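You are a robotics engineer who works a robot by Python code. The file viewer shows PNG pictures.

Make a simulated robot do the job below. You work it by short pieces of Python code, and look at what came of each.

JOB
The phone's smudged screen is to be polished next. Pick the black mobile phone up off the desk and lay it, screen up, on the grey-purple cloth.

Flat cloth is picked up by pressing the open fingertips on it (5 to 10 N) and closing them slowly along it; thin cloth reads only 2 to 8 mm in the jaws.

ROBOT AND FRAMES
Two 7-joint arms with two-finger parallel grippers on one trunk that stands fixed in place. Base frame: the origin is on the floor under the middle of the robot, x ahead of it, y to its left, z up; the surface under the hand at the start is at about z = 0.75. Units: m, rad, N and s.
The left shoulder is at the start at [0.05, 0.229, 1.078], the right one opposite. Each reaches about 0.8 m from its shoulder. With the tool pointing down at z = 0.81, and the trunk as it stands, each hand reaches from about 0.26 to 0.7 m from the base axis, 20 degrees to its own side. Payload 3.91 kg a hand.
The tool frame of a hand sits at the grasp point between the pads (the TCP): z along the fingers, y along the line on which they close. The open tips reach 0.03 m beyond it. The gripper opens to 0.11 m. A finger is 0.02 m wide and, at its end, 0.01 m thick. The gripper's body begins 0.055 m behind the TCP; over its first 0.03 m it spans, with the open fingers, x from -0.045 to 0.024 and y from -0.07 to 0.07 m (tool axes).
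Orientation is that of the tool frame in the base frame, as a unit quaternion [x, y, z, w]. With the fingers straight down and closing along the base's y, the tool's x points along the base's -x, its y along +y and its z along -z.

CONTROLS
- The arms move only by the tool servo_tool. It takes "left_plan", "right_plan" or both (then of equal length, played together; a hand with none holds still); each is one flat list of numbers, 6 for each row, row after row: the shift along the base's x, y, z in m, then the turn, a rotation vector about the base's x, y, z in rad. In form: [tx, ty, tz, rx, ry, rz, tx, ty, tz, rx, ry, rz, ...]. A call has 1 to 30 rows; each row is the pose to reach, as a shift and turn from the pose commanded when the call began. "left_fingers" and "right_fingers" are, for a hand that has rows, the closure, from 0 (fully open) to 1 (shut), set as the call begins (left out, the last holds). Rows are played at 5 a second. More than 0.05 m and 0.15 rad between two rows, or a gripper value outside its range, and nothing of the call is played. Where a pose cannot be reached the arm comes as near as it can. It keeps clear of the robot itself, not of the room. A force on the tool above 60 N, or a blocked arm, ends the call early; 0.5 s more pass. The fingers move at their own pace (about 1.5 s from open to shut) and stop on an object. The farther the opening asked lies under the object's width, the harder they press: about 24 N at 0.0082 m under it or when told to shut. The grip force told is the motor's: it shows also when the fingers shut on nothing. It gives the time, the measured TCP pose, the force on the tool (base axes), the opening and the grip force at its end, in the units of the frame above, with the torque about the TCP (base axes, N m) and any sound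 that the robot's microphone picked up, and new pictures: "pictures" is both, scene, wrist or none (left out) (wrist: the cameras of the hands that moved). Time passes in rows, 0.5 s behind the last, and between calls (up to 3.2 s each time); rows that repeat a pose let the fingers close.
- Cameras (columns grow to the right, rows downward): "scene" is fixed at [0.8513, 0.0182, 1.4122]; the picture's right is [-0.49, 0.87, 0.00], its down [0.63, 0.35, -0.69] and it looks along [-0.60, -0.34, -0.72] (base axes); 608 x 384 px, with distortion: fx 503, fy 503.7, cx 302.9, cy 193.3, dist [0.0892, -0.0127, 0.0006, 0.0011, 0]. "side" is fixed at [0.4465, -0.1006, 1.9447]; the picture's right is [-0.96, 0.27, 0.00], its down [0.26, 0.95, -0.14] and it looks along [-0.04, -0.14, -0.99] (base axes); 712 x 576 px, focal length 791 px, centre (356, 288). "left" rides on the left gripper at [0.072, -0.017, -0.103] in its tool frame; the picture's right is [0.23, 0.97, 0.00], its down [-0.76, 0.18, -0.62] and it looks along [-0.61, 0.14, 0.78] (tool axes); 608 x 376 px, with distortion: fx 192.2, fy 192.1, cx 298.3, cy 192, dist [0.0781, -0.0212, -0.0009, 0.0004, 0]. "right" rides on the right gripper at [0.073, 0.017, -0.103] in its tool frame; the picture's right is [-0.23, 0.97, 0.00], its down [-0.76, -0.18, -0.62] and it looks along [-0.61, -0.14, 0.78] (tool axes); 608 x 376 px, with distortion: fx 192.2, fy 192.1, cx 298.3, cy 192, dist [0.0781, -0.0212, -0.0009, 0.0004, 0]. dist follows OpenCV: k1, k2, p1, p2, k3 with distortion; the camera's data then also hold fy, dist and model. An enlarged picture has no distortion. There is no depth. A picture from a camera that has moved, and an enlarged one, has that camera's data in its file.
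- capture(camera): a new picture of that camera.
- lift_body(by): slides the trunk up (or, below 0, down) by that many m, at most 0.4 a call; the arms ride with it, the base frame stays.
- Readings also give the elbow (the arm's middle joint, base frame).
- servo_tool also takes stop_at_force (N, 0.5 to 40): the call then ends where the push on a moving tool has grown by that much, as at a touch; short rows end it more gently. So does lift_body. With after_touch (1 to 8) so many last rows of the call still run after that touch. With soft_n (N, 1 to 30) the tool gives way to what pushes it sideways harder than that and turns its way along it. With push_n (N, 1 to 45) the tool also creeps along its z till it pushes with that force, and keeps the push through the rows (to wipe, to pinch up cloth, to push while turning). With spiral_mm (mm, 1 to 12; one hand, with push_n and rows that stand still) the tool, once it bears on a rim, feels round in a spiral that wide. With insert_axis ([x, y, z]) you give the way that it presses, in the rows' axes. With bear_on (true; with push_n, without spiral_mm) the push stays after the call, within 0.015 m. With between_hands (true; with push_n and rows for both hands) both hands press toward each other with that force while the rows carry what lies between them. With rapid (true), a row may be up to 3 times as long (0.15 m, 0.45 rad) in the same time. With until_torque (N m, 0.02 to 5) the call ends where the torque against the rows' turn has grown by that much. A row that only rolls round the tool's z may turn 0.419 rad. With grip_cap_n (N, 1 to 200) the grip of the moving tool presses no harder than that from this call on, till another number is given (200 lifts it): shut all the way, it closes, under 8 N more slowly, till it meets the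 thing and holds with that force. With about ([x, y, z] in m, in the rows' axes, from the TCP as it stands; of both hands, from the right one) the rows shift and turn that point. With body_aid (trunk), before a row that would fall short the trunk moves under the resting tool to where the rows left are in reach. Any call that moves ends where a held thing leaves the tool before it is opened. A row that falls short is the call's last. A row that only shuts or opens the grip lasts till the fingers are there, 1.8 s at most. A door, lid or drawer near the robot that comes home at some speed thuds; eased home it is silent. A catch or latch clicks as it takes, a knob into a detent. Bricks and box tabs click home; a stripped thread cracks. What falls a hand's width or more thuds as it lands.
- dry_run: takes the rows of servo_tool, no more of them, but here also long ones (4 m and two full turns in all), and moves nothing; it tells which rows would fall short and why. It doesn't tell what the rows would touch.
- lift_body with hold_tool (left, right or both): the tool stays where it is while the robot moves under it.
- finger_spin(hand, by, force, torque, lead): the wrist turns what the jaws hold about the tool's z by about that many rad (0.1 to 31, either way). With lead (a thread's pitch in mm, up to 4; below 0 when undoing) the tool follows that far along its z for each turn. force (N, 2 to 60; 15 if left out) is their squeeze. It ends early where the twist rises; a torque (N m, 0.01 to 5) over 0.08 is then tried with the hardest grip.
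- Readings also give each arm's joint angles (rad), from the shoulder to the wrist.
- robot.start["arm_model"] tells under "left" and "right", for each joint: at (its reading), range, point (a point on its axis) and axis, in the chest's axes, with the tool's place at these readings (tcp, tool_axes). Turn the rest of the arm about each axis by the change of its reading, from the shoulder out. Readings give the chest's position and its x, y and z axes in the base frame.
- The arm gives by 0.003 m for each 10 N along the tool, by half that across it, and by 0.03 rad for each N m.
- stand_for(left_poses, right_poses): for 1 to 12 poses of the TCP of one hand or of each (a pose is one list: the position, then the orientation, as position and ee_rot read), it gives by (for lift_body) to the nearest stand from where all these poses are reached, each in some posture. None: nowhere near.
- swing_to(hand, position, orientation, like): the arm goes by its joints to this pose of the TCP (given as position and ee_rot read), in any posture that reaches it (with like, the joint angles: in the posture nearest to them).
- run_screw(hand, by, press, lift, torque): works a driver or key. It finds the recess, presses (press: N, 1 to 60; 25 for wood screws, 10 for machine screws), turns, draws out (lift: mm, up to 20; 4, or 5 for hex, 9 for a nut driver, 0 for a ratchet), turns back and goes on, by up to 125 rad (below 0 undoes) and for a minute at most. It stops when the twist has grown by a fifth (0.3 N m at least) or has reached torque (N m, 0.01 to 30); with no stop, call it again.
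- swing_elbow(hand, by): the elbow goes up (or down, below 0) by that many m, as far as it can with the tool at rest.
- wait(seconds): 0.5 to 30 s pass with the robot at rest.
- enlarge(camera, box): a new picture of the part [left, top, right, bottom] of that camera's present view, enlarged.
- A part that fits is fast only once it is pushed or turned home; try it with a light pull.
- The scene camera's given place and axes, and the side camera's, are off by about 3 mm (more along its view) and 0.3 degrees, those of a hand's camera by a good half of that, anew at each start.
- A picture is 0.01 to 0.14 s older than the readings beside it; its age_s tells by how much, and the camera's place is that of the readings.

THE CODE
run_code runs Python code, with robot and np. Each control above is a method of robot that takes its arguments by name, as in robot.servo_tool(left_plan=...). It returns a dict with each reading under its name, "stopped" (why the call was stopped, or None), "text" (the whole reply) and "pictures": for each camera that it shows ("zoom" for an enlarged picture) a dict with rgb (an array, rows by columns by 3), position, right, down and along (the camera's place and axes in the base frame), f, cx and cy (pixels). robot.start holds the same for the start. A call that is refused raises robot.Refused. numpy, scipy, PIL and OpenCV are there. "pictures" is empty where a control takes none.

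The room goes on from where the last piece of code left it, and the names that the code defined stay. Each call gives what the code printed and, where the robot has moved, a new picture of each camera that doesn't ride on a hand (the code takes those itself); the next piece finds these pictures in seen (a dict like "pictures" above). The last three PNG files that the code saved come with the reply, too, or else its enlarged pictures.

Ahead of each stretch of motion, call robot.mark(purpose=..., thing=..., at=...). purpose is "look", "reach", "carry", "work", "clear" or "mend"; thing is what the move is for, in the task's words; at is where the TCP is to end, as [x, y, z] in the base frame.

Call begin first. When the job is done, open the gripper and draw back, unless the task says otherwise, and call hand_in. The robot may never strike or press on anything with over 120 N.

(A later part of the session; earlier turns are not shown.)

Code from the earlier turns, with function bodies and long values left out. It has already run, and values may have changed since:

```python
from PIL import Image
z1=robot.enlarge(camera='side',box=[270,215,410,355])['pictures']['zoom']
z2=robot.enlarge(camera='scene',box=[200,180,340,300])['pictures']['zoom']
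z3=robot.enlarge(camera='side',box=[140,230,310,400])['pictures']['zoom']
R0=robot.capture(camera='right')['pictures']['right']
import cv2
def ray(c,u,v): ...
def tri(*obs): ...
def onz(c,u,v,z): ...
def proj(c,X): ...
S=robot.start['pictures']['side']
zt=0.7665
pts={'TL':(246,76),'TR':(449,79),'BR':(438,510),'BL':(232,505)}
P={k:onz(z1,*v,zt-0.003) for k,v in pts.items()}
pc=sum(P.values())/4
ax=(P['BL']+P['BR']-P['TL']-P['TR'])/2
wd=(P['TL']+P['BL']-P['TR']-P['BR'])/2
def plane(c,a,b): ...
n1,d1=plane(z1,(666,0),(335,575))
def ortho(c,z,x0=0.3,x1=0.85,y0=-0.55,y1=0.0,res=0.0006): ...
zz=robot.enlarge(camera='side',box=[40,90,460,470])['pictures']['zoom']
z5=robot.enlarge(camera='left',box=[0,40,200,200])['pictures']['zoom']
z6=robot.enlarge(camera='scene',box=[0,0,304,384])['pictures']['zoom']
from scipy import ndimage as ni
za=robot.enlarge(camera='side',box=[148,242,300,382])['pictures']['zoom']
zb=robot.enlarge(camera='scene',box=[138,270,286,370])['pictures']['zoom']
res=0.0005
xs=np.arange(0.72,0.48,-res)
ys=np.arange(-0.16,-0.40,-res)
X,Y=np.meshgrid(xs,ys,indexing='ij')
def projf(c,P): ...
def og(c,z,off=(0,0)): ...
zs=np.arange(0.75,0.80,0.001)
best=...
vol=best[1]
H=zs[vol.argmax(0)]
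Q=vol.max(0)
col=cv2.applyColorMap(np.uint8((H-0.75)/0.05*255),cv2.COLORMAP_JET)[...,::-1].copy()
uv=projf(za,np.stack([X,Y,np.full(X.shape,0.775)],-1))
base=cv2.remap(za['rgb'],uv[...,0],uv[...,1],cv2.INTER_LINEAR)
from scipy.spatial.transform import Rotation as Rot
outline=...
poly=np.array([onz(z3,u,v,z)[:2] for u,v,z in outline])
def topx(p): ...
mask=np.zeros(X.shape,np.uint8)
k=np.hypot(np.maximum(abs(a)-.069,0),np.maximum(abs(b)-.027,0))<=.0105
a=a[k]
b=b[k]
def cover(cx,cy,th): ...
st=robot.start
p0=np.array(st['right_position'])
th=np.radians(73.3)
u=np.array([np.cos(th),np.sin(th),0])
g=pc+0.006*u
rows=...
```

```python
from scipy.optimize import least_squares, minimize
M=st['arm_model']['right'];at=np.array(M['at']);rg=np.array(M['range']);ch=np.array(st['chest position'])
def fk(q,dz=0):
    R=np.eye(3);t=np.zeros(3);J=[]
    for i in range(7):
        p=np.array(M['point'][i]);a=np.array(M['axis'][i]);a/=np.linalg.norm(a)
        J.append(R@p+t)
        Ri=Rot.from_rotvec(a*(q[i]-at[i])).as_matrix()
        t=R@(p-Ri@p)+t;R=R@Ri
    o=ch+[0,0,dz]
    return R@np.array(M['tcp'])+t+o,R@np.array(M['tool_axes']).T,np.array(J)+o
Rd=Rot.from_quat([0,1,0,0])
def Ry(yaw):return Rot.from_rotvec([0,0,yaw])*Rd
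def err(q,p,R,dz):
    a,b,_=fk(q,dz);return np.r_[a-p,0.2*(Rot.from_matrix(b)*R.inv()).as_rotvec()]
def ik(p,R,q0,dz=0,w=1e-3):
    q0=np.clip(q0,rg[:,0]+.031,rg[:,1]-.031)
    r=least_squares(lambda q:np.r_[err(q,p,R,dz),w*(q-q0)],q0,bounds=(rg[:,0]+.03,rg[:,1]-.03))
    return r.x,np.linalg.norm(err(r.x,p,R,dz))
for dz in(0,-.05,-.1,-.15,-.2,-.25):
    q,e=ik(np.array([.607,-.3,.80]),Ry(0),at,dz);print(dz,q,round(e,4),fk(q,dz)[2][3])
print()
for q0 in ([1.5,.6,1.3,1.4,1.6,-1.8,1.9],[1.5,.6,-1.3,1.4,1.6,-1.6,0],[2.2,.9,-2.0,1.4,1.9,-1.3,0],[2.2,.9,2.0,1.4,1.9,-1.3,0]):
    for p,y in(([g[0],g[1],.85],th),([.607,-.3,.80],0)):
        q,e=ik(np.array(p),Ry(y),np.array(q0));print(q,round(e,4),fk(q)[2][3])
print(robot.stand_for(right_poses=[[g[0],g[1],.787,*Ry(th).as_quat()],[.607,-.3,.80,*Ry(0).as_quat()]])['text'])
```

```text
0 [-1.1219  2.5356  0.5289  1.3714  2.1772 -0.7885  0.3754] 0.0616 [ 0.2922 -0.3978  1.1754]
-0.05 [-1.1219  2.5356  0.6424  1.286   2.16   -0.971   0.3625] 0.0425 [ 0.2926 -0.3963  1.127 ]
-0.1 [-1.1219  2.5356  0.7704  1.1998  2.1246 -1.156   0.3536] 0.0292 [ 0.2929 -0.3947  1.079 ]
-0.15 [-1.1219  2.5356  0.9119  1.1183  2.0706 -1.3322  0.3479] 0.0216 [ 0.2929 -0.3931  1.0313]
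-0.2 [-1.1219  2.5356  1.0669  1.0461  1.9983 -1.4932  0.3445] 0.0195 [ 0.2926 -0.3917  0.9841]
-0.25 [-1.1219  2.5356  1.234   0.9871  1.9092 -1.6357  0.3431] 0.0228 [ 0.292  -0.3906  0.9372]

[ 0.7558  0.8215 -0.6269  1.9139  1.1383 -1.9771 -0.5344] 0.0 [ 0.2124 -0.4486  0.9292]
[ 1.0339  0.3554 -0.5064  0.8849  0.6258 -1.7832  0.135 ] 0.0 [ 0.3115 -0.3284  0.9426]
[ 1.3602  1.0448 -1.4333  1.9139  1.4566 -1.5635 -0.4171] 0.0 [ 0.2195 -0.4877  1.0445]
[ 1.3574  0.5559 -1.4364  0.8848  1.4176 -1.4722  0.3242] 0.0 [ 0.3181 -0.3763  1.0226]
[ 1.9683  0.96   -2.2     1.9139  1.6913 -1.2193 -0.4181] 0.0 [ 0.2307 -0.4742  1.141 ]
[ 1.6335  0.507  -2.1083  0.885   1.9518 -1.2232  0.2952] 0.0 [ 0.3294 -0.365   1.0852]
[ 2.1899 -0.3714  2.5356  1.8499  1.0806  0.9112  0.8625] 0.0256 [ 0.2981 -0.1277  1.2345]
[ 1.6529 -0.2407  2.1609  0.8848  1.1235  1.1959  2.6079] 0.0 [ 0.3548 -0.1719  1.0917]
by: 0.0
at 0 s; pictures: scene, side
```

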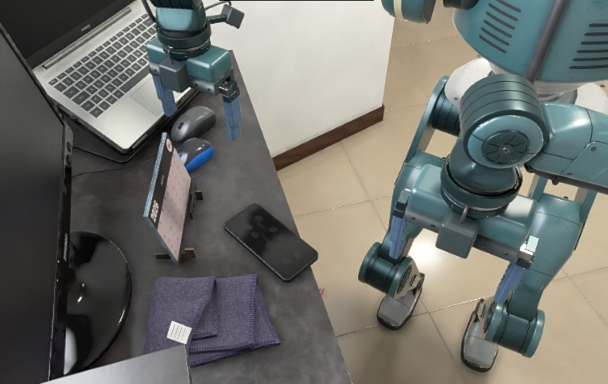

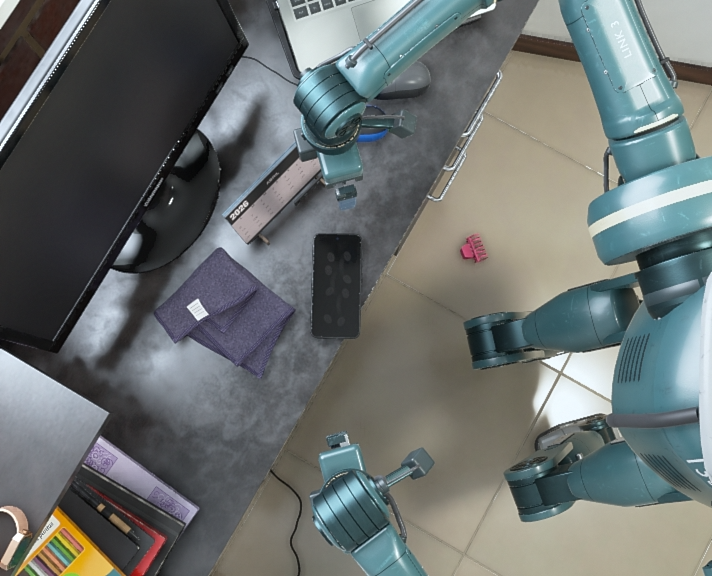

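```python
print('cal top far',tri((z6,333,264),(R0,231.5,168)))
print('cal bottom near',tri((z3,432,49),(z6,360,526)))
print('cal bottom far',tri((z6,386,355),(R0,264,115)))
cal=np.array([[0.5552,-0.3958,0.8842],tri((z6,333,264),(R0,231.5,168))[0],tri((z6,386,355),(R0,264,115))[0],tri((z3,432,49),(z6,360,526))[0]])
calp=np.array([(1-s)*((1-t)*cal[0]+t*cal[1])+s*((1-t)*cal[3]+t*cal[2]) for s in np.linspace(0,1,12) for t in np.linspace(0,1,16)])
hand=np.array([[x,y,z] for x in(-.01,.01) for y in(-.065,.065) for z in(.03,0,-.03)]+[[x,y,-.055] for x in(-.045,.024) for y in(-.07,0,.07)]+[[.1,.02,-.095],[.07,.02,-.09]])
qs=np.array(st['right_joint angles'])
for zg in (0.86,):
  for q0 in ([.75,.82,-.63,1.9,1.14,-1.95,-.5],[1.05,.97,-1.03,1.9,1.3,-1.8,-.5],[1.36,1.04,-1.43,1.9,1.45,-1.56,-.4],[1.65,1.03,-1.8,1.9,1.57,-1.4,-.4],[1.97,.96,-2.2,1.9,1.7,-1.2,-.4]):
    qe,e=ik(np.array([g[0],g[1],zg]),Ry(th),np.array(q0));print('end',qe,e)
    for s in np.linspace(0,1,9):
        p,R,J=fk(qs+s*(qe-qs));hp=hand@R.T+p
        print('  ',p,'tilt %.0f'%np.degrees(np.arccos(-R[2,2])),'elbow',J[3],'cal %.3f'%np.linalg.norm(hp[:,None]-calp[None],axis=2).min(),'minz %.3f'%hp[:,2].min())
```

```text
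cal top far (array([ 0.4137, -0.3141,  0.8593]), [0.1666, 0.1666])
cal bottom near (array([ 0.6422, -0.1474,  1.0262]), [0.2047, 0.2047])
cal bottom far (array([ 0.4362, -0.2597,  0.7108]), [0.2163, 0.2163])
end [ 0.7983  0.8396 -0.6543  1.9175  1.1767 -1.9771 -0.5157] 8.195542431588732e-07
   [ 0.3914 -0.4156  0.9456] tilt 0 elbow [ 0.1118 -0.5138  1.1869] cal 0.067 minz 0.916
   [ 0.3727 -0.4432  0.931 ] tilt 1 elbow [ 0.0866 -0.5289  1.1524] cal 0.084 minz 0.900
   [ 0.3595 -0.4542  0.9094] tilt 3 elbow [ 0.0725 -0.5375  1.112 ] cal 0.094 minz 0.877
   [ 0.3545 -0.4496  0.8853] tilt 5 elbow [ 0.0706 -0.5394  1.0692] cal 0.096 minz 0.850
   [ 0.3586 -0.4313  0.8632] tilt 6 elbow [ 0.0812 -0.5345  1.0277] cal 0.087 minz 0.826
   [ 0.3708 -0.4017  0.8474] tilt 7 elbow [ 0.1034 -0.523   0.9911] cal 0.068 minz 0.809
   [ 0.3887 -0.3637  0.8408] tilt 7 elbow [ 0.1351 -0.5051  0.9626] cal 0.034 minz 0.803
   [ 0.4094 -0.3199  0.8449] tilt 4 elbow [ 0.1737 -0.4813  0.9445] cal 0.002 minz 0.810
code8:14: RuntimeWarning: invalid value encountered in arccos
  print('  ',p,'tilt %.0f'%np.degrees(np.arccos(-R[2,2])),'elbow',J[3],'cal %.3f'%np.linalg.norm(hp[:,None]-calp[None],axis=2).min(),'minz %.3f'%hp[:,2].min())
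   [ 0.4298 -0.2729  0.86  ] tilt nan elbow [ 0.2158 -0.4522  0.9385] cal 0.004 minz 0.830
end [ 1.0435  0.979  -0.9996  1.9175  1.3393 -1.7765 -0.4478] 4.497728561052142e-07
   [ 0.3914 -0.4156  0.9456] tilt 0 elbow [ 0.1118 -0.5138  1.1869] cal 0.067 minz 0.916
   [ 0.3727 -0.4432  0.9317] tilt 1 elbow [ 0.0852 -0.5277  1.1577] cal 0.083 minz 0.900
   [ 0.36   -0.4529  0.9102] tilt 3 elbow [ 0.0705 -0.5363  1.1223] cal 0.091 minz 0.876
   [ 0.356  -0.4459  0.8862] tilt 6 elbow [ 0.0688 -0.5396  1.0845] cal 0.090 minz 0.850
   [ 0.3612 -0.4249  0.8646] tilt 8 elbow [ 0.0803 -0.5373  1.0486] cal 0.082 minz 0.826
   [ 0.374  -0.3933  0.8496] tilt 9 elbow [ 0.1036 -0.5297  1.0186] cal 0.068 minz 0.810
   [ 0.3916 -0.3549  0.8436] tilt 8 elbow [ 0.1365 -0.517   0.9979] cal 0.031 minz 0.805
   [ 0.4109 -0.3136  0.8473] tilt 5 elbow [ 0.1756 -0.4994  0.989 ] cal 0.007 minz 0.812
   [ 0.4298 -0.2729  0.86  ] tilt nan elbow [ 0.2169 -0.4774  0.9932] cal 0.004 minz 0.830
end [ 1.3764  1.0461 -1.4212  1.9175  1.4731 -1.5855 -0.4159] 2.12658390360428e-07
   [ 0.3914 -0.4156  0.9456] tilt 0 elbow [ 0.1118 -0.5138  1.1869] cal 0.067 minz 0.916
   [ 0.372  -0.4444  0.9311] tilt 2 elbow [ 0.0822 -0.5273  1.1606] cal 0.084 minz 0.899
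   [ 0.3596 -0.4522  0.908 ] tilt 5 elbow [ 0.0663 -0.5359  1.1269] cal 0.089 minz 0.872
   [ 0.3574 -0.4408  0.8825] tilt 8 elbow [ 0.0656 -0.5395  1.0911] cal 0.082 minz 0.843
   [ 0.3649 -0.4143  0.8608] tilt 11 elbow [ 0.0799 -0.5382  1.0589] cal 0.072 minz 0.819
   [ 0.3791 -0.3782  0.8471] tilt 12 elbow [ 0.1067 -0.532   1.0353] cal 0.059 minz 0.804
   [ 0.3962 -0.3386  0.8429] tilt 11 elbow [ 0.1423 -0.5212  1.0242] cal 0.021 minz 0.802
   [ 0.4134 -0.3017  0.8477] tilt 7 elbow [ 0.1818 -0.5064  1.0281] cal 0.005 minz 0.811
   [ 0.4298 -0.2729  0.86  ] tilt nan elbow [ 0.2197 -0.4879  1.0475] cal 0.004 minz 0.830
end [ 1.6758  1.0407 -1.7912  1.9175  1.5769 -1.4307 -0.4088] 1.8781794841915994e-07
   [ 0.3914 -0.4156  0.9456] tilt 0 elbow [ 0.1118 -0.5138  1.1869] cal 0.067 minz 0.916
   [ 0.371  -0.4452  0.9293] tilt 3 elbow [ 0.079  -0.5276  1.1607] cal 0.084 minz 0.896
   [ 0.3593 -0.4496  0.9031] tilt 7 elbow [ 0.0626 -0.5362  1.1257] cal 0.085 minz 0.865
   [ 0.3595 -0.4318  0.8754] tilt 12 elbow [ 0.0643 -0.5397  1.0894] cal 0.073 minz 0.833
   [ 0.3698 -0.3978  0.8537] tilt 15 elbow [ 0.0829 -0.5379  1.0592] cal 0.061 minz 0.808
   [ 0.3852 -0.3559  0.842 ] tilt 16 elbow [ 0.1145 -0.5312  1.0414] cal 0.044 minz 0.796
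   [ 0.4011 -0.3156  0.8402] tilt 14 elbow [ 0.1532 -0.5201  1.0402] cal 0.016 minz 0.797
   [ 0.4156 -0.2856  0.8465] tilt 9 elbow [ 0.1917 -0.5052  1.0573] cal 0.006 minz 0.809
   [ 0.4298 -0.2729  0.86  ] tilt nan elbow [ 0.223  -0.4871  1.0918] cal 0.004 minz 0.830
end [ 1.9937  0.9627 -2.198   1.9176  1.7102 -1.2381 -0.4232] 2.7342239786113444e-07
   [ 0.3914 -0.4156  0.9456] tilt 0 elbow [ 0.1118 -0.5138  1.1869] cal 0.067 minz 0.916
   [ 0.3699 -0.4443  0.9248] tilt 5 elbow [ 0.0755 -0.5287  1.1579] cal 0.081 minz 0.889
   [ 0.3603 -0.4411  0.8934] tilt 11 elbow [ 0.06   -0.5374  1.1187] cal 0.075 minz 0.851
   [ 0.3649 -0.411   0.8631] tilt 17 elbow [ 0.0672 -0.5397  1.0801] cal 0.055 minz 0.815
   [ 0.3786 -0.3642  0.8428] tilt 22 elbow [ 0.094  -0.536   1.0524] cal 0.050 minz 0.792
   [ 0.3938 -0.3142  0.8347] tilt 22 elbow [ 0.1334 -0.5268  1.0433] cal 0.015 minz 0.784
   [ 0.4061 -0.2751  0.8357] tilt 19 elbow [ 0.1755 -0.5129  1.0568] cal 0.005 minz 0.789
   [ 0.417  -0.2589  0.8433] tilt 11 elbow [ 0.2102 -0.4952  1.0923] cal 0.007 minz 0.804
   [ 0.4298 -0.2729  0.86  ] tilt nan elbow [ 0.2284 -0.4747  1.1453] cal 0.004 minz 0.830
at 0 s; pictures: none, as the robot has not moved
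```

```python
t1=tri((z6,333/2,264/2),(R0,231.5,168));t2=tri((z6,386/2,355/2),(R0,264,115));t3=tri((z3,432,49),(z6,180,263))
print(t1,t2,t3)
print('blue mouse wheel',tri((z6,185,156),(R0,213,98)),'grey wheel',tri((z6,183,124),(R0,130,34)))
cal=np.array([[0.5552,-0.3958,0.8842],t1[0],t2[0],t3[0]])
calp=np.array([(1-s)*((1-t)*cal[0]+t*cal[1])+s*((1-t)*cal[3]+t*cal[2]) for s in np.linspace(0,1,12) for t in np.linspace(0,1,16)])
for zg in (0.865,):
  for q0 in ([1.05,.97,-1.03,1.9,1.3,-1.8,-.5],[1.25,1.04,-1.27,1.9,1.45,-1.66,-.4]):
    qe,e=ik(np.array([g[0],g[1],zg]),Ry(th),np.array(q0));print('end',qe,e)
    for s in np.linspace(0,1,11):
        p,R,J=fk(qs+s*(qe-qs));hp=hand@R.T+p
        print('  ',p,'tilt %.0f'%np.degrees(np.arccos(min(1,-R[2,2]))),'cal %.3f'%np.linalg.norm(hp[:,None]-calp[None],axis=2).min(),'lowest',hp[hp[:,2].argmin()])
```

```text
(array([ 0.4036, -0.4868,  0.8854]), [0.0017, 0.0017]) (array([ 0.3902, -0.4633,  0.7828]), [0.0024, 0.0024]) (array([ 0.5417, -0.3742,  0.7732]), [0.0009, 0.0009])
blue mouse wheel (array([ 0.3552, -0.5132,  0.7855]), [0.0017, 0.0017]) grey wheel (array([ 0.2861, -0.5675,  0.7879]), [0.0025, 0.0025])
end [ 1.0528  0.9785 -0.9949  1.9189  1.3479 -1.7875 -0.4456] 4.4681778857803397e-07
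   [ 0.3914 -0.4156  0.9456] tilt 0 cal 0.031 lowest [ 0.3814 -0.4806  0.9156]
   [ 0.3761 -0.439   0.9356] tilt 1 cal 0.030 lowest [ 0.368  -0.5037  0.9045]
   [ 0.3641 -0.4508  0.9203] tilt 3 cal 0.036 lowest [ 0.3791 -0.5134  0.8874]
   [ 0.3572 -0.4515  0.9019] tilt 5 cal 0.038 lowest [ 0.3571 -0.5147  0.8668]
   [ 0.3564 -0.4422  0.8833] tilt 7 cal 0.026 lowest [ 0.3625 -0.5038  0.846 ]
   [ 0.3614 -0.4243  0.8669] tilt 8 cal 0.004 lowest [ 0.3752 -0.4836  0.8278]
   [ 0.3712 -0.3997  0.8547] tilt 9 cal 0.014 lowest [ 0.394  -0.4554  0.8148]
   [ 0.3844 -0.3703  0.8482] tilt 9 cal 0.029 lowest [ 0.4169 -0.4213  0.8085]
   [ 0.3995 -0.3381  0.8478] tilt 7 cal 0.050 lowest [ 0.4418 -0.3829  0.8099]
   [ 0.4149 -0.3051  0.8536] tilt 5 cal 0.074 lowest [ 0.4664 -0.3422  0.819 ]
   [ 0.4298 -0.2729  0.865 ] tilt 0 cal 0.101 lowest [ 0.4949 -0.282   0.835 ]
end [ 1.264   1.0321 -1.2652  1.9189  1.4377 -1.6608 -0.4225] 1.3157841040716624e-07
   [ 0.3914 -0.4156  0.9456] tilt 0 cal 0.031 lowest [ 0.3814 -0.4806  0.9156]
   [ 0.3757 -0.4397  0.9356] tilt 1 cal 0.030 lowest [ 0.3671 -0.5042  0.9041]
   [ 0.3637 -0.4511  0.9196] tilt 3 cal 0.037 lowest [ 0.3579 -0.5147  0.8859]
   [ 0.3574 -0.4503  0.9005] tilt 6 cal 0.037 lowest [ 0.3562 -0.5127  0.8641]
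   [ 0.3575 -0.4387  0.8814] tilt 8 cal 0.024 lowest [ 0.3627 -0.4994  0.8424]
   [ 0.3636 -0.4183  0.865 ] tilt 10 cal 0.005 lowest [ 0.3767 -0.4764  0.8241]
   [ 0.3742 -0.3915  0.8535] tilt 11 cal 0.019 lowest [ 0.3966 -0.446   0.8117]
   [ 0.3875 -0.3609  0.8477] tilt 11 cal 0.035 lowest [ 0.4199 -0.4107  0.8066]
   [ 0.4019 -0.3293  0.8481] tilt 9 cal 0.055 lowest [ 0.4442 -0.373   0.8092]
   [ 0.4161 -0.2992  0.8541] tilt 5 cal 0.079 lowest [ 0.4677 -0.3357  0.819 ]
   [ 0.4298 -0.2729  0.865 ] tilt 0 cal 0.101 lowest [ 0.4949 -0.282   0.835 ]
at 0 s; pictures: none, as the robot has not moved
```

```python
def sim(qs,qe,show=False):
    dm=9;zm=9
    for s in np.linspace(0,1,21):
        p,R,J=fk(qs+s*(qe-qs));hp=hand@R.T+p;d=np.linalg.norm(hp[:,None]-calp[None],axis=2).min()
        dm=min(dm,d);zm=min(zm,hp[:,2].min())
        if show and round(s*20)%2==0:print('  ',p,'cal %.3f'%d,'lowest',hp[hp[:,2].argmin()],'elbow',J[3])
    return round(dm,3),round(zm,3)
for pm,ym in(([.41,-.345,.93],.6),([.415,-.33,.925],.75),([.42,-.31,.92],.9)):
    qm,e=ik(np.array(pm),Ry(ym),qs)
    qe,e2=ik(np.array([g[0],g[1],.86]),Ry(th),np.array([1.15,1.0,-1.15,1.9,1.4,-1.7,-.45]))
    print(pm,qm,round(e,4),qe,sim(qm,qe,pm[1]==-.33))
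```

```text
[0.41, -0.345, 0.93] [-0.5994  2.1258  0.477   1.9294  1.9432 -1.2446 -0.0128] 0.0 [ 1.157   1.0126 -1.1464  1.9175  1.3904 -1.7056 -0.4328] (np.float64(0.003), np.float64(0.803))
   [ 0.415 -0.33   0.925] cal 0.064 lowest [ 0.3634 -0.2893  0.895 ] elbow [ 0.1737 -0.4812  1.2115]
   [ 0.4015 -0.3836  0.932 ] cal 0.030 lowest [ 0.3544 -0.3392  0.9   ] elbow [ 0.1341 -0.5017  1.2018]
   [ 0.384  -0.4214  0.928 ] cal 0.014 lowest [ 0.34   -0.3738  0.8961] elbow [ 0.1012 -0.5181  1.1809]
   [ 0.3684 -0.4421  0.9143] cal 0.010 lowest [ 0.3959 -0.5017  0.8839] elbow [ 0.0781 -0.53    1.1515]
   [ 0.3591 -0.4461  0.8946] cal 0.011 lowest [ 0.3866 -0.504   0.8613] elbow [ 0.067  -0.5373  1.1172]
   [ 0.3581 -0.4351  0.8736] cal 0.003 lowest [ 0.3878 -0.4901  0.8374] elbow [ 0.0686 -0.5396  1.0818]
   [ 0.3651 -0.4119  0.8559] cal 0.007 lowest [ 0.399  -0.463   0.8175] elbow [ 0.0826 -0.5372  1.0495]
   [ 0.3783 -0.3802  0.8447] cal 0.023 lowest [ 0.4178 -0.4264  0.8056] elbow [ 0.1076 -0.53    1.0239]
   [ 0.3949 -0.344   0.8416] cal 0.045 lowest [ 0.441  -0.3846  0.8036] elbow [ 0.1407 -0.5183  1.0082]
   [ 0.4126 -0.3071  0.847 ] cal 0.073 lowest [ 0.4655 -0.3417  0.812 ] elbow [ 0.1787 -0.5025  1.0043]
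   [ 0.4298 -0.2729  0.86  ] cal 0.100 lowest [ 0.4891 -0.3011  0.83  ] elbow [ 0.2178 -0.4828  1.0132]
[0.415, -0.33, 0.925] [-0.6517  2.1633  0.5167  1.9295  1.9471 -1.2188 -0.1247] 0.0 [ 1.157   1.0126 -1.1464  1.9175  1.3904 -1.7056 -0.4328] (np.float64(0.003), np.float64(0.803))
[0.42, -0.31, 0.92] [-0.7078  2.2121  0.563   1.9311  1.9527 -1.1909 -0.2238] 0.0 [ 1.157   1.0126 -1.1464  1.9175  1.3904 -1.7056 -0.4328] (np.float64(0.004), np.float64(0.804))
at 0 s; pictures: none, as the robot has not moved
```

```python
hand=np.array([[x,y,z] for x in(-.01,.01) for y in(-.066,.066) for z in(.03,0.015,0,-.015,-.03)]+[[x,y,-.055] for x in(-.045,-.01,.024) for y in(-.07,-.035,0,.035,.07)]+[[x,y,-.05] for x in(-.012,.012) for y in(-.085,.085)]+[[.1,.02,-.095],[.07,.02,-.09]])
def sim2(qs,qe):
    out=[]
    for s in np.linspace(0,1,11):
        p,R,J=fk(qs+s*(qe-qs));hp=hand@R.T+p;out.append(np.linalg.norm(hp[:,None]-calp[None],axis=2).min())
    return np.round(out,3)
for yaw in(th,th-np.pi):
  for pe in([g[0],g[1],.86],[g[0],g[1],.90],[g[0],g[1],.94],[.40,-.28,.89],[.38,-.285,.90]):
    qe,e2=ik(np.array(pe),Ry(yaw),np.array([1.15,1.0,-1.15,1.9,1.4,-1.7,-.45+(th-yaw)]))
    print(round(yaw,2),pe,qe,round(e2,4),sim(qs,qe)[1],sim2(qs,qe))
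```

```text
1.28 [np.float64(0.42975935038785296), np.float64(-0.27287853006739954), 0.86] [ 1.157   1.0126 -1.1464  1.9175  1.3904 -1.7056 -0.4328] 0.0 0.804 [0.031 0.03  0.038 0.039 0.027 0.002 0.005 0.018 0.041 0.069 0.099]
1.28 [np.float64(0.42975935038785296), np.float64(-0.27287853006739954), 0.9] [ 1.2315  1.0069 -1.1079  1.921   1.4589 -1.7926 -0.4195] 0.0 0.83 [0.031 0.032 0.036 0.035 0.022 0.007 0.022 0.029 0.051 0.082 0.108]
1.28 [np.float64(0.42975935038785296), np.float64(-0.27287853006739954), 0.94] [ 1.3107  0.9911 -1.0727  1.9069  1.5257 -1.8794 -0.406 ] 0.0 0.852 [0.031 0.034 0.037 0.033 0.019 0.015 0.03  0.047 0.068 0.092 0.117]
1.28 [0.4, -0.28, 0.89] [ 1.186   1.0974 -1.1047  2.0391  1.4696 -1.7543 -0.3875] 0.0 0.832 [0.031 0.031 0.035 0.035 0.025 0.017 0.03  0.04  0.061 0.089 0.115]
1.28 [0.38, -0.285, 0.9] [ 1.1906  1.1569 -1.0865  2.1135  1.5099 -1.7616 -0.3652] 0.0 0.844 [0.031 0.031 0.034 0.035 0.029 0.027 0.041 0.054 0.074 0.1   0.123]
-1.86 [np.float64(0.42975935038785296), np.float64(-0.27287853006739954), 0.86] [ 1.157   1.0127 -1.1464  1.9173  1.3904 -1.7056  2.7085] 0.0 0.809 [0.031 0.045 0.07  0.057 0.049 0.031 0.024 0.033 0.049 0.069 0.093]
-1.86 [np.float64(0.42975935038785296), np.float64(-0.27287853006739954), 0.9] [ 1.2315  1.0071 -1.1078  1.9208  1.4589 -1.7926  2.7218] 0.0 0.838 [0.031 0.046 0.07  0.063 0.055 0.049 0.041 0.046 0.061 0.083 0.108]
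-1.86 [np.float64(0.42975935038785296), np.float64(-0.27287853006739954), 0.94] [ 1.3108  0.9913 -1.0727  1.9068  1.5257 -1.8794  2.7352] 0.0 0.863 [0.031 0.048 0.07  0.067 0.061 0.061 0.06  0.065 0.081 0.103 0.117]
-1.86 [0.4, -0.28, 0.89] [ 1.186   1.0975 -1.1047  2.0389  1.4696 -1.7542  2.7538] 0.0 0.838 [0.031 0.046 0.071 0.071 0.065 0.056 0.051 0.056 0.07  0.09  0.114]
-1.86 [0.38, -0.285, 0.9] [ 1.1906  1.157  -1.0865  2.1133  1.5099 -1.7615  2.776 ] 0.0 0.849 [0.031 0.046 0.072 0.079 0.074 0.069 0.065 0.07  0.083 0.102 0.123]
at 0 s; pictures: none, as the robot has not moved
```

```python
yaw_g=th-np.pi
pe=np.array([0.425,-0.274,0.90])
qe,_=ik(pe,Ry(yaw_g),np.array([1.25,1.02,-1.15,1.93,1.47,-1.77,2.72]))
print(qe,sim2(qs,qe))
robot.mark(purpose='reach',thing='black mobile phone',at=[float(g[0]),float(g[1]),0.787])
r=robot.swing_to(hand='right',position=pe.tolist(),orientation=Ry(yaw_g).as_quat().tolist(),like=qe.tolist())
print(r['text'])
R1=robot.capture(camera='right')['pictures']['right']
Image.fromarray(R1['rgb']).resize((1216,752),Image.LANCZOS).save('R1.png')
```

```text
[ 1.2566  1.0282 -1.1426  1.94    1.4755 -1.7733  2.7298] [0.031 0.046 0.07  0.064 0.058 0.05  0.043 0.049 0.063 0.086 0.11 ]
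t: 3.4
left_position: [0.4804, -0.0008, 0.9514]
left_ee_rot: [0.0, 1.0, 0.0, 0.0]
left_force: [1.0, -0.9, -0.1]
left_torque: [0.0, -0.01, 0.0]
left_gripper_width: 0.1101
left_gripper_force: 0.1
left_joint angles: [1.529, 0.178, -1.306, 1.403, -1.658, 1.819, -1.934]
left_elbow: [0.3585, 0.2652, 1.0705]
right_position: [0.4252, -0.2741, 0.9002]
right_ee_rot: [0.802, 0.597, 0.002, 0.0]
right_force: [0.6, 0.6, 0.3]
right_torque: [0.03, 0.0, -0.02]
right_gripper_width: 0.11
right_gripper_force: 0.1
right_joint angles: [1.225, 1.023, -1.105, 1.944, 1.461, -1.787, 2.728]
right_elbow: [0.22, -0.4862, 1.0268]
trunk travel left (down, up): [-0.298, 0.205]
chest position: [-0.0001, -0.0005, 1.0777]
chest axes: [[1.0, 0.0, -0.0001], [0.0, 1.0, -0.0001], [0.0001, 0.0001, 1.0]]
at 3 s; pictures: scene, side, R1.png
```

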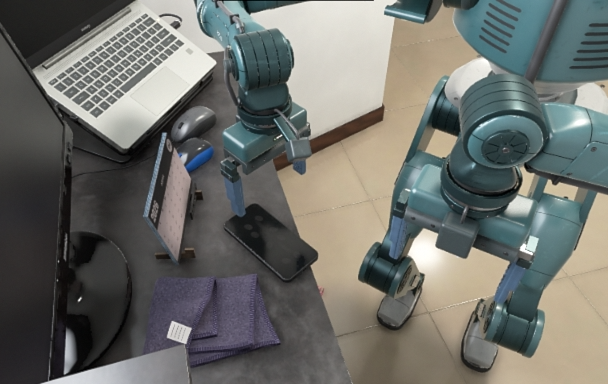

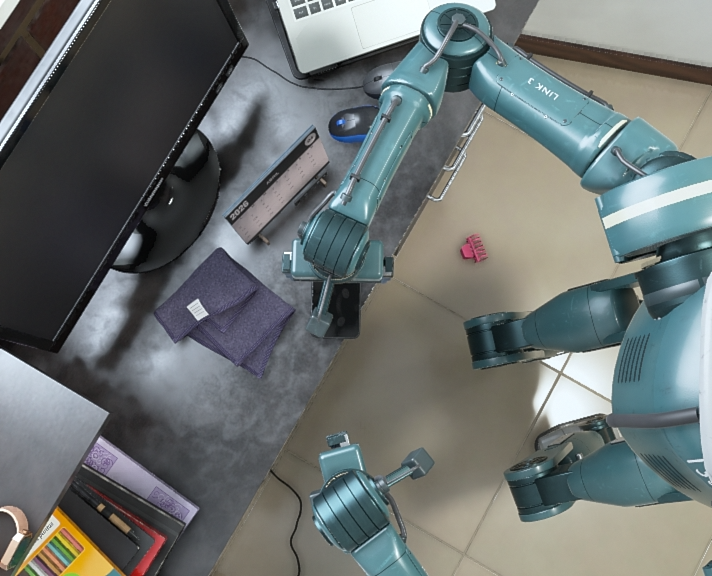

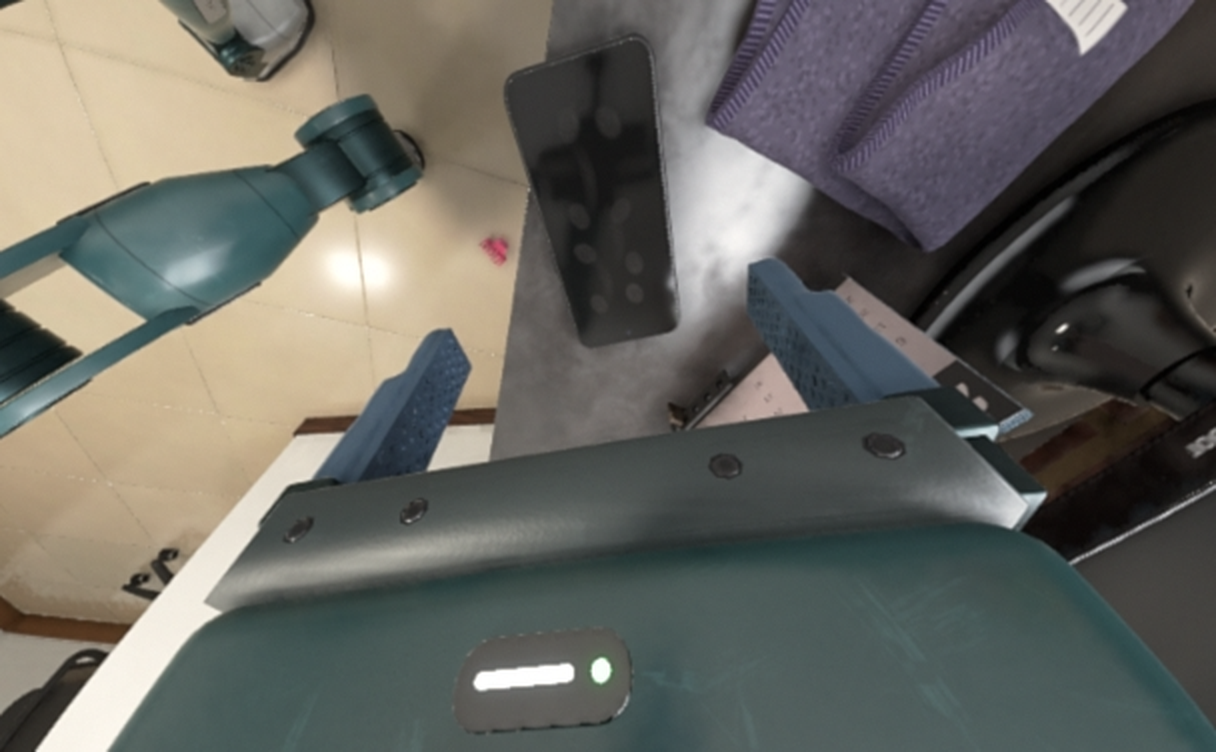

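```python
zr=robot.enlarge(camera='right',box=[220,5,380,185])['pictures']['zoom']
im=cv2.resize(zr['rgb'],None,fx=2.5,fy=2.5,interpolation=cv2.INTER_CUBIC)
w=np.array([u[1],-u[0],0])
c0=np.array([pc[0],pc[1],0.7655])
q=proj(zr,np.array([c0+a_*0.0797*u+b_*0.0375*w for a_,b_ in[(1,1),(1,-1),(-1,-1),(-1,1)]]))
cv2.polylines(im,[np.int32((q+.5)*2.5)],True,(255,0,0),1)
gg=np.array([g[0],g[1],0.762])
for s in(1,-1):
    q=proj(zr,np.array([gg+a_*0.01*u+s*b_*w for a_,b_ in[(1,.04),(1,.05),(-1,.05),(-1,.04)]]))
    cv2.polylines(im,[np.int32((q+.5)*2.5)],True,(0,255,0),1)
Image.fromarray(im).save('zr.png')
for n,a_,b_ in[('f1',(737,229),(634,293)),('f2',(745,188),(598,304)),('f3',(765,234),(634,262)),('f4',(799,187),(585,253)),('f5',(831,194),(578,216)),('f6',(869,237),(609,122))]:
    print(n,tri((R0,a_[0]/2-.25,a_[1]/2-.25),(R1,b_[0]/2-.25,b_[1]/2-.25)))
print('button end along', (onz(z1,447,274,0.762)-pc)@u)
p1=pe
rows=[[*(np.array([g[0],g[1],0.785])-p1),0,0,0],[*(np.array([g[0],g[1],0.85])-p1),0,0,0],[*(np.array([0.605,-0.295,0.85])-p1),0,0,1.5],[*(np.array([0.605,-0.295,0.80])-p1),0,0,1.5],[*(np.array([0.56,-0.29,0.94])-p1),0,0,1.5]]
print(robot.dry_run(right_plan=[float(x) for x in np.ravel(rows)])['text'])
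```

```text
f1 (array([ 0.4283, -0.3211,  0.7611]), [0.0002, 0.0002])
f2 (array([ 0.4031, -0.3161,  0.7605]), [0.0004, 0.0004])
f3 (array([ 0.4372, -0.302 ,  0.7609]), [0.0007, 0.0007])
f4 (array([ 0.4124, -0.2818,  0.7593]), [0.0012, 0.0012])
f5 (array([ 0.4209, -0.2612,  0.761 ]), [0.0004, 0.0004])
f6 (array([ 0.4577, -0.2313,  0.7606]), [0.0007, 0.0007])
button end along -0.0071959366262942725
every row is in reach
at 3 s; pictures: scene, side, zr.png
```

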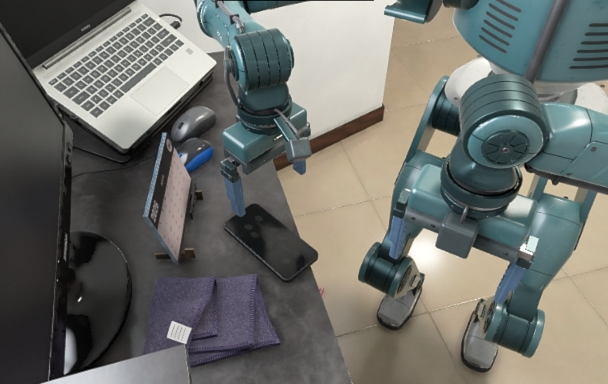

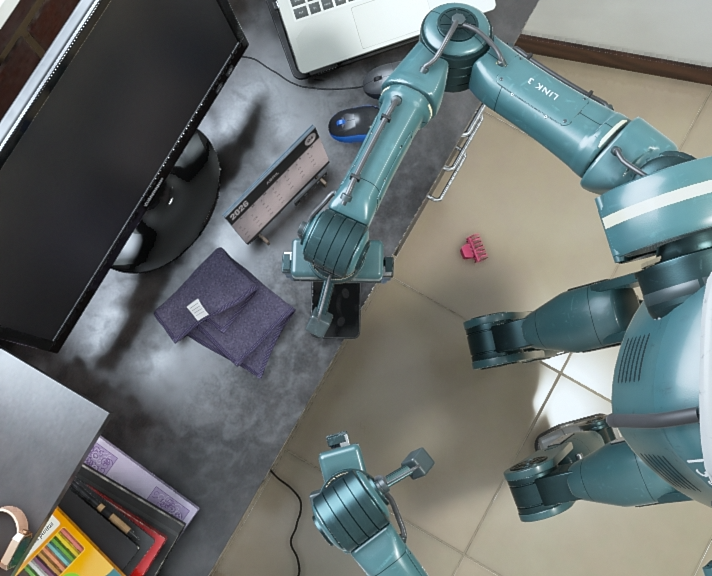

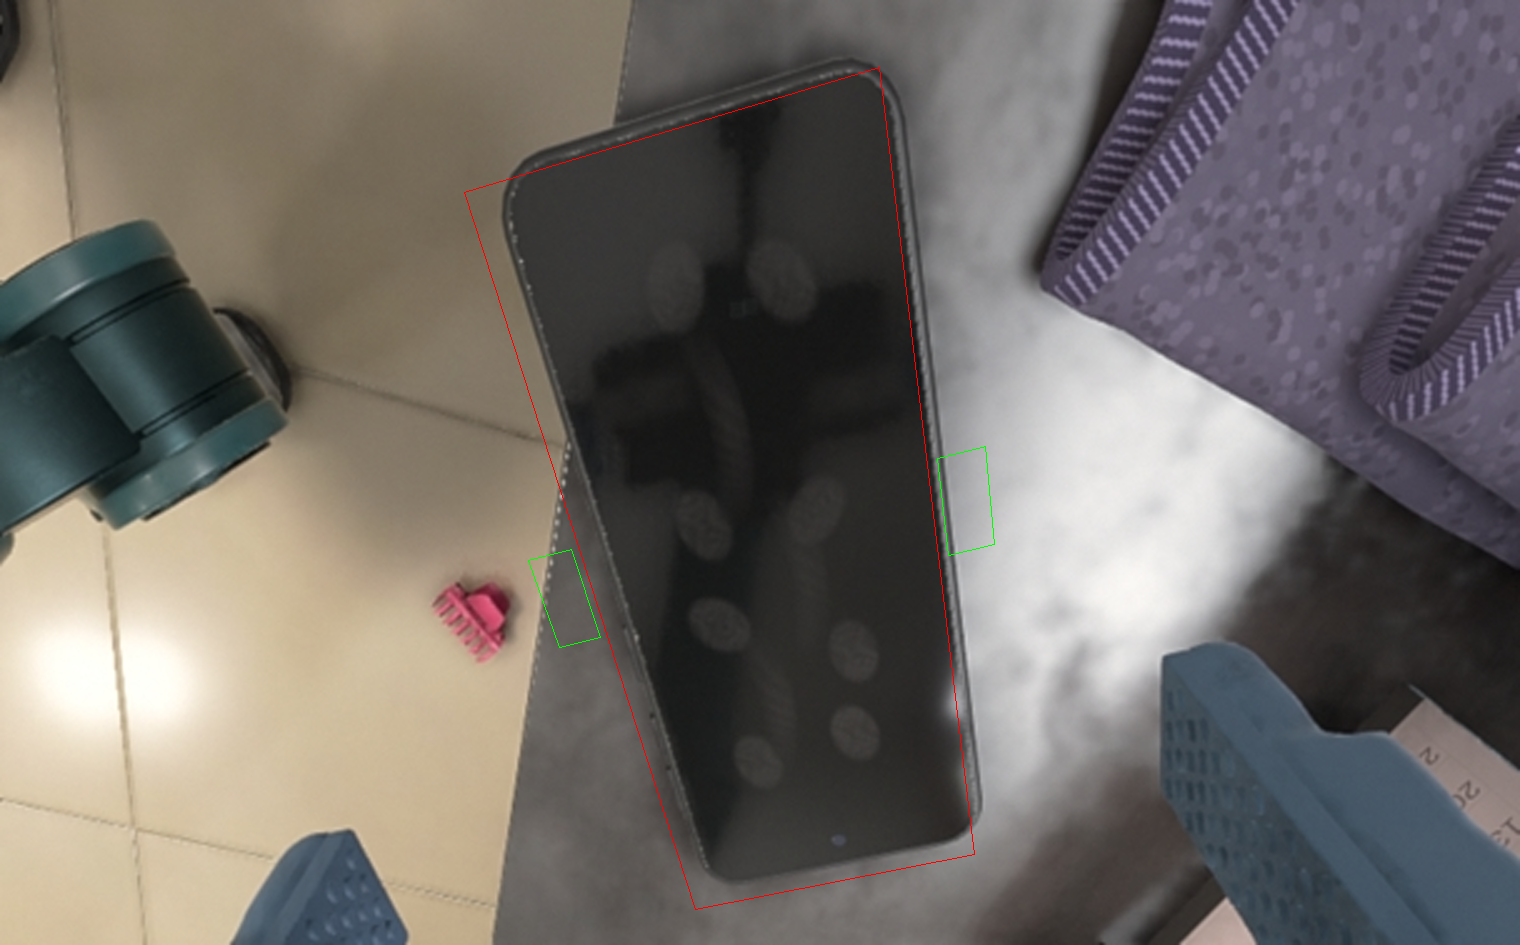

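```python
g2=np.array([g[0]+0.003,g[1]+0.002,0.792])
def ease(n):
    s=np.arange(1,n+1)/n;return s*s*(3-2*s)
def flat(rows):return [float(x) for x in np.ravel(rows)]
def brief(r):
    print({k:r[k] for k in('t','stopped','right_position','right_ee_rot','right_force','right_torque','right_gripper_width','right_gripper_force')})
    print([l for l in r['text'].split('\n') if not l.startswith(('left_','right_','chest','trunk','t:'))])
robot.mark(purpose='reach',thing='black mobile phone',at=[float(g2[0]),float(g2[1]),0.782])
d=g2-pe
r=robot.servo_tool(right_plan=flat([[*(d*s),0,0,0] for s in ease(7)]),right_fingers=0.13);brief(r)
if r['stopped'] is None:
    rows=[[0,0,-0.0012*k,0,0,0] for k in range(1,13)]
    r=robot.servo_tool(right_plan=flat(rows),stop_at_force=3,pictures='wrist');brief(r)
zr=robot.enlarge(camera='right',box=[190,80,420,230])['pictures']['zoom']
Image.fromarray(zr['rgb']).resize((1216,752),Image.LANCZOS).save('zr.png')
zs_=robot.enlarge(camera='scene',box=[200,180,340,300])['pictures']['zoom']
Image.fromarray(zs_['rgb']).resize((1216,768),Image.LANCZOS).save('zs.png')
```

```text
{'t': 5.2, 'stopped': None, 'right_position': [0.4325, -0.2708, 0.7917], 'right_ee_rot': [0.802, 0.597, 0.001, 0.0], 'right_force': [0.0, 0.5, -0.7], 'right_torque': [-0.02, -0.06, 0.02], 'right_gripper_width': 0.0962, 'right_gripper_force': 0.1}
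["right joints allow a turn about the tool's z of: [0.349, -5.585]"]
{'t': 8.2, 'stopped': "stopped in row 12 (right hand): the force on the tool changed by as much as was asked; the commanded pose now lies on the row's line, as far along as the tool got", 'right_position': [0.4325, -0.2718, 0.7801], 'right_ee_rot': [0.802, 0.597, 0.001, 0.0], 'right_force': [-0.6, 0.5, -0.7], 'right_torque': [-0.01, 0.01, -0.01], 'right_gripper_width': 0.0962, 'right_gripper_force': 0.3}
["right joints allow a turn about the tool's z of: [0.349, -5.585]", "stopped in row 12 (right hand): the force on the tool changed by as much as was asked; the commanded pose now lies on the row's line, as far along as the tool got"]
at 8 s; pictures: scene, side, zr.png, zs.png
```

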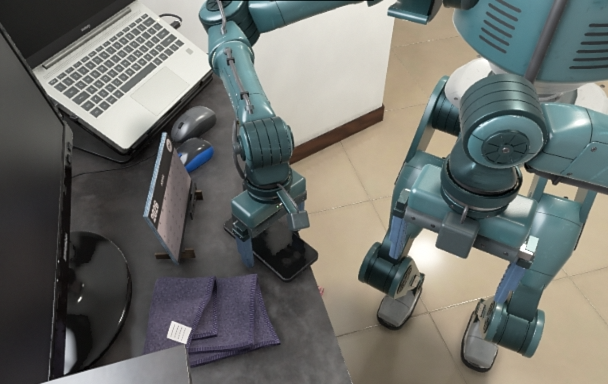

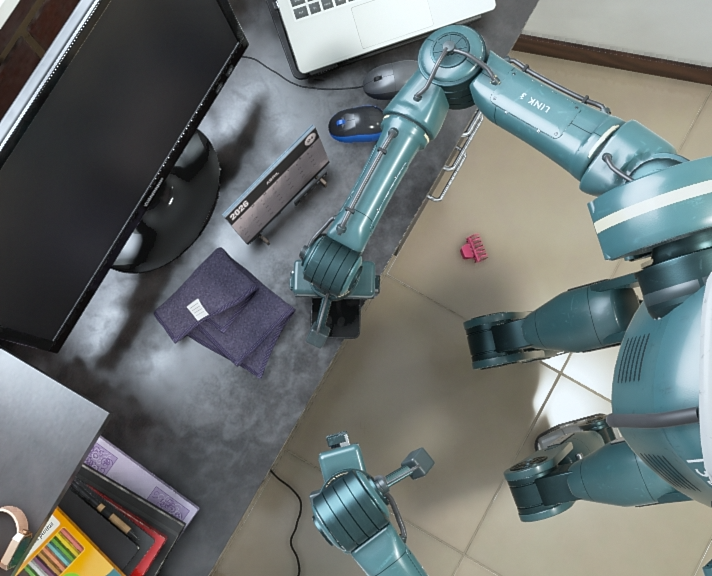

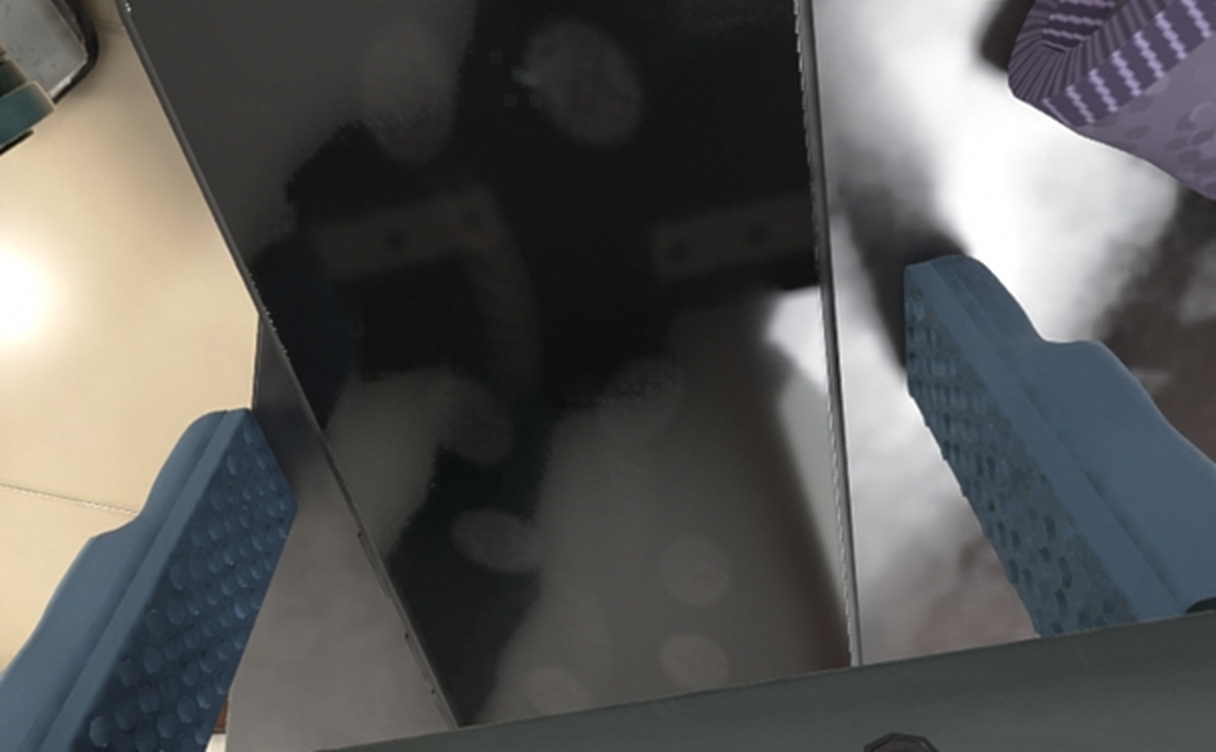

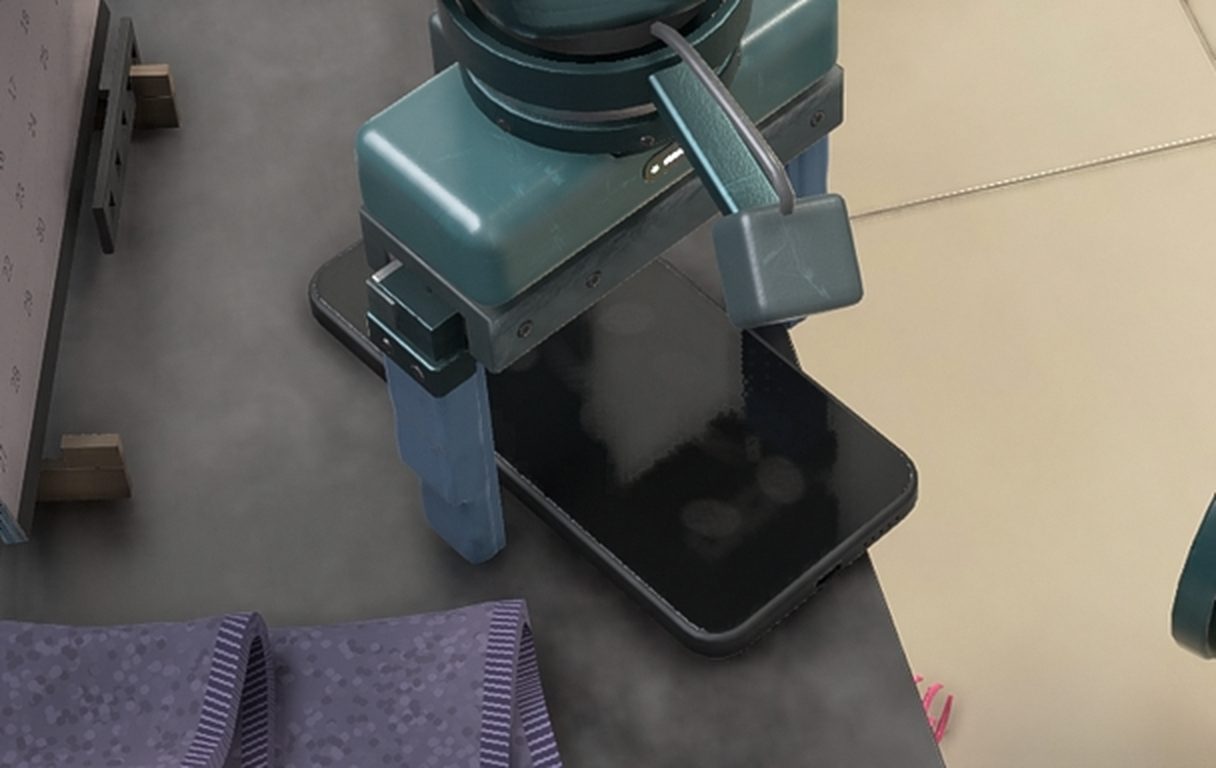

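```python
tcp=np.array(r['right_position'])
for uv in[(328,450),(358,535),(385,590),(405,635),(838,400),(822,280)]:
    p=onz(zr,uv[0]/2,uv[1]/2,0.756)-tcp;print(uv,round(p@u,4),round(p@w,4))
for uv in[(250,410),(297,500),(905,268),(908,385)]:
    p=onz(zr,uv[0]/2,uv[1]/2,0.751)-tcp;print('tip',uv,round(p@u,4),round(p@w,4))
be=(onz(zr,179,267.5,0.756)-tcp)@u
if be<-0.0095:
    robot.mark(purpose='reach',thing='black mobile phone',at=(tcp+0.001*u+[0,0,0.0008]).tolist())
    r=robot.servo_tool(right_plan=flat([[*(0.001*u+[0,0,0.0008]),0,0,0]]*5),right_fingers=1.0,grip_cap_n=20);brief(r)
    zr2=robot.enlarge(camera='right',box=[190,80,420,230])['pictures']['zoom']
    Image.fromarray(zr2['rgb']).resize((1216,752),Image.LANCZOS).save('zr.png')
```

```text
(328, 450) 0.0031 -0.0383
(358, 535) -0.0132 -0.0397
(385, 590) -0.0253 -0.0395
(405, 635) -0.0359 -0.0396
(838, 400) -0.0059 0.0376
(822, 280) 0.0132 0.0367
tip (250, 410) 0.0098 -0.0493
tip (297, 500) -0.0075 -0.049
tip (905, 268) 0.01 0.0489
tip (908, 385) -0.0088 0.0489
{'t': 9.2, 'stopped': None, 'right_position': [0.4345, -0.2708, 0.7817], 'right_ee_rot': [0.802, 0.597, 0.0, 0.0], 'right_force': [0.2, -0.6, 2.4], 'right_torque': [0.02, -0.01, 0.0], 'right_gripper_width': 0.0759, 'right_gripper_force': 19.3}
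["right joints allow a turn about the tool's z of: [0.349, -5.585]"]
at 9 s; pictures: scene, side, zr.png
```

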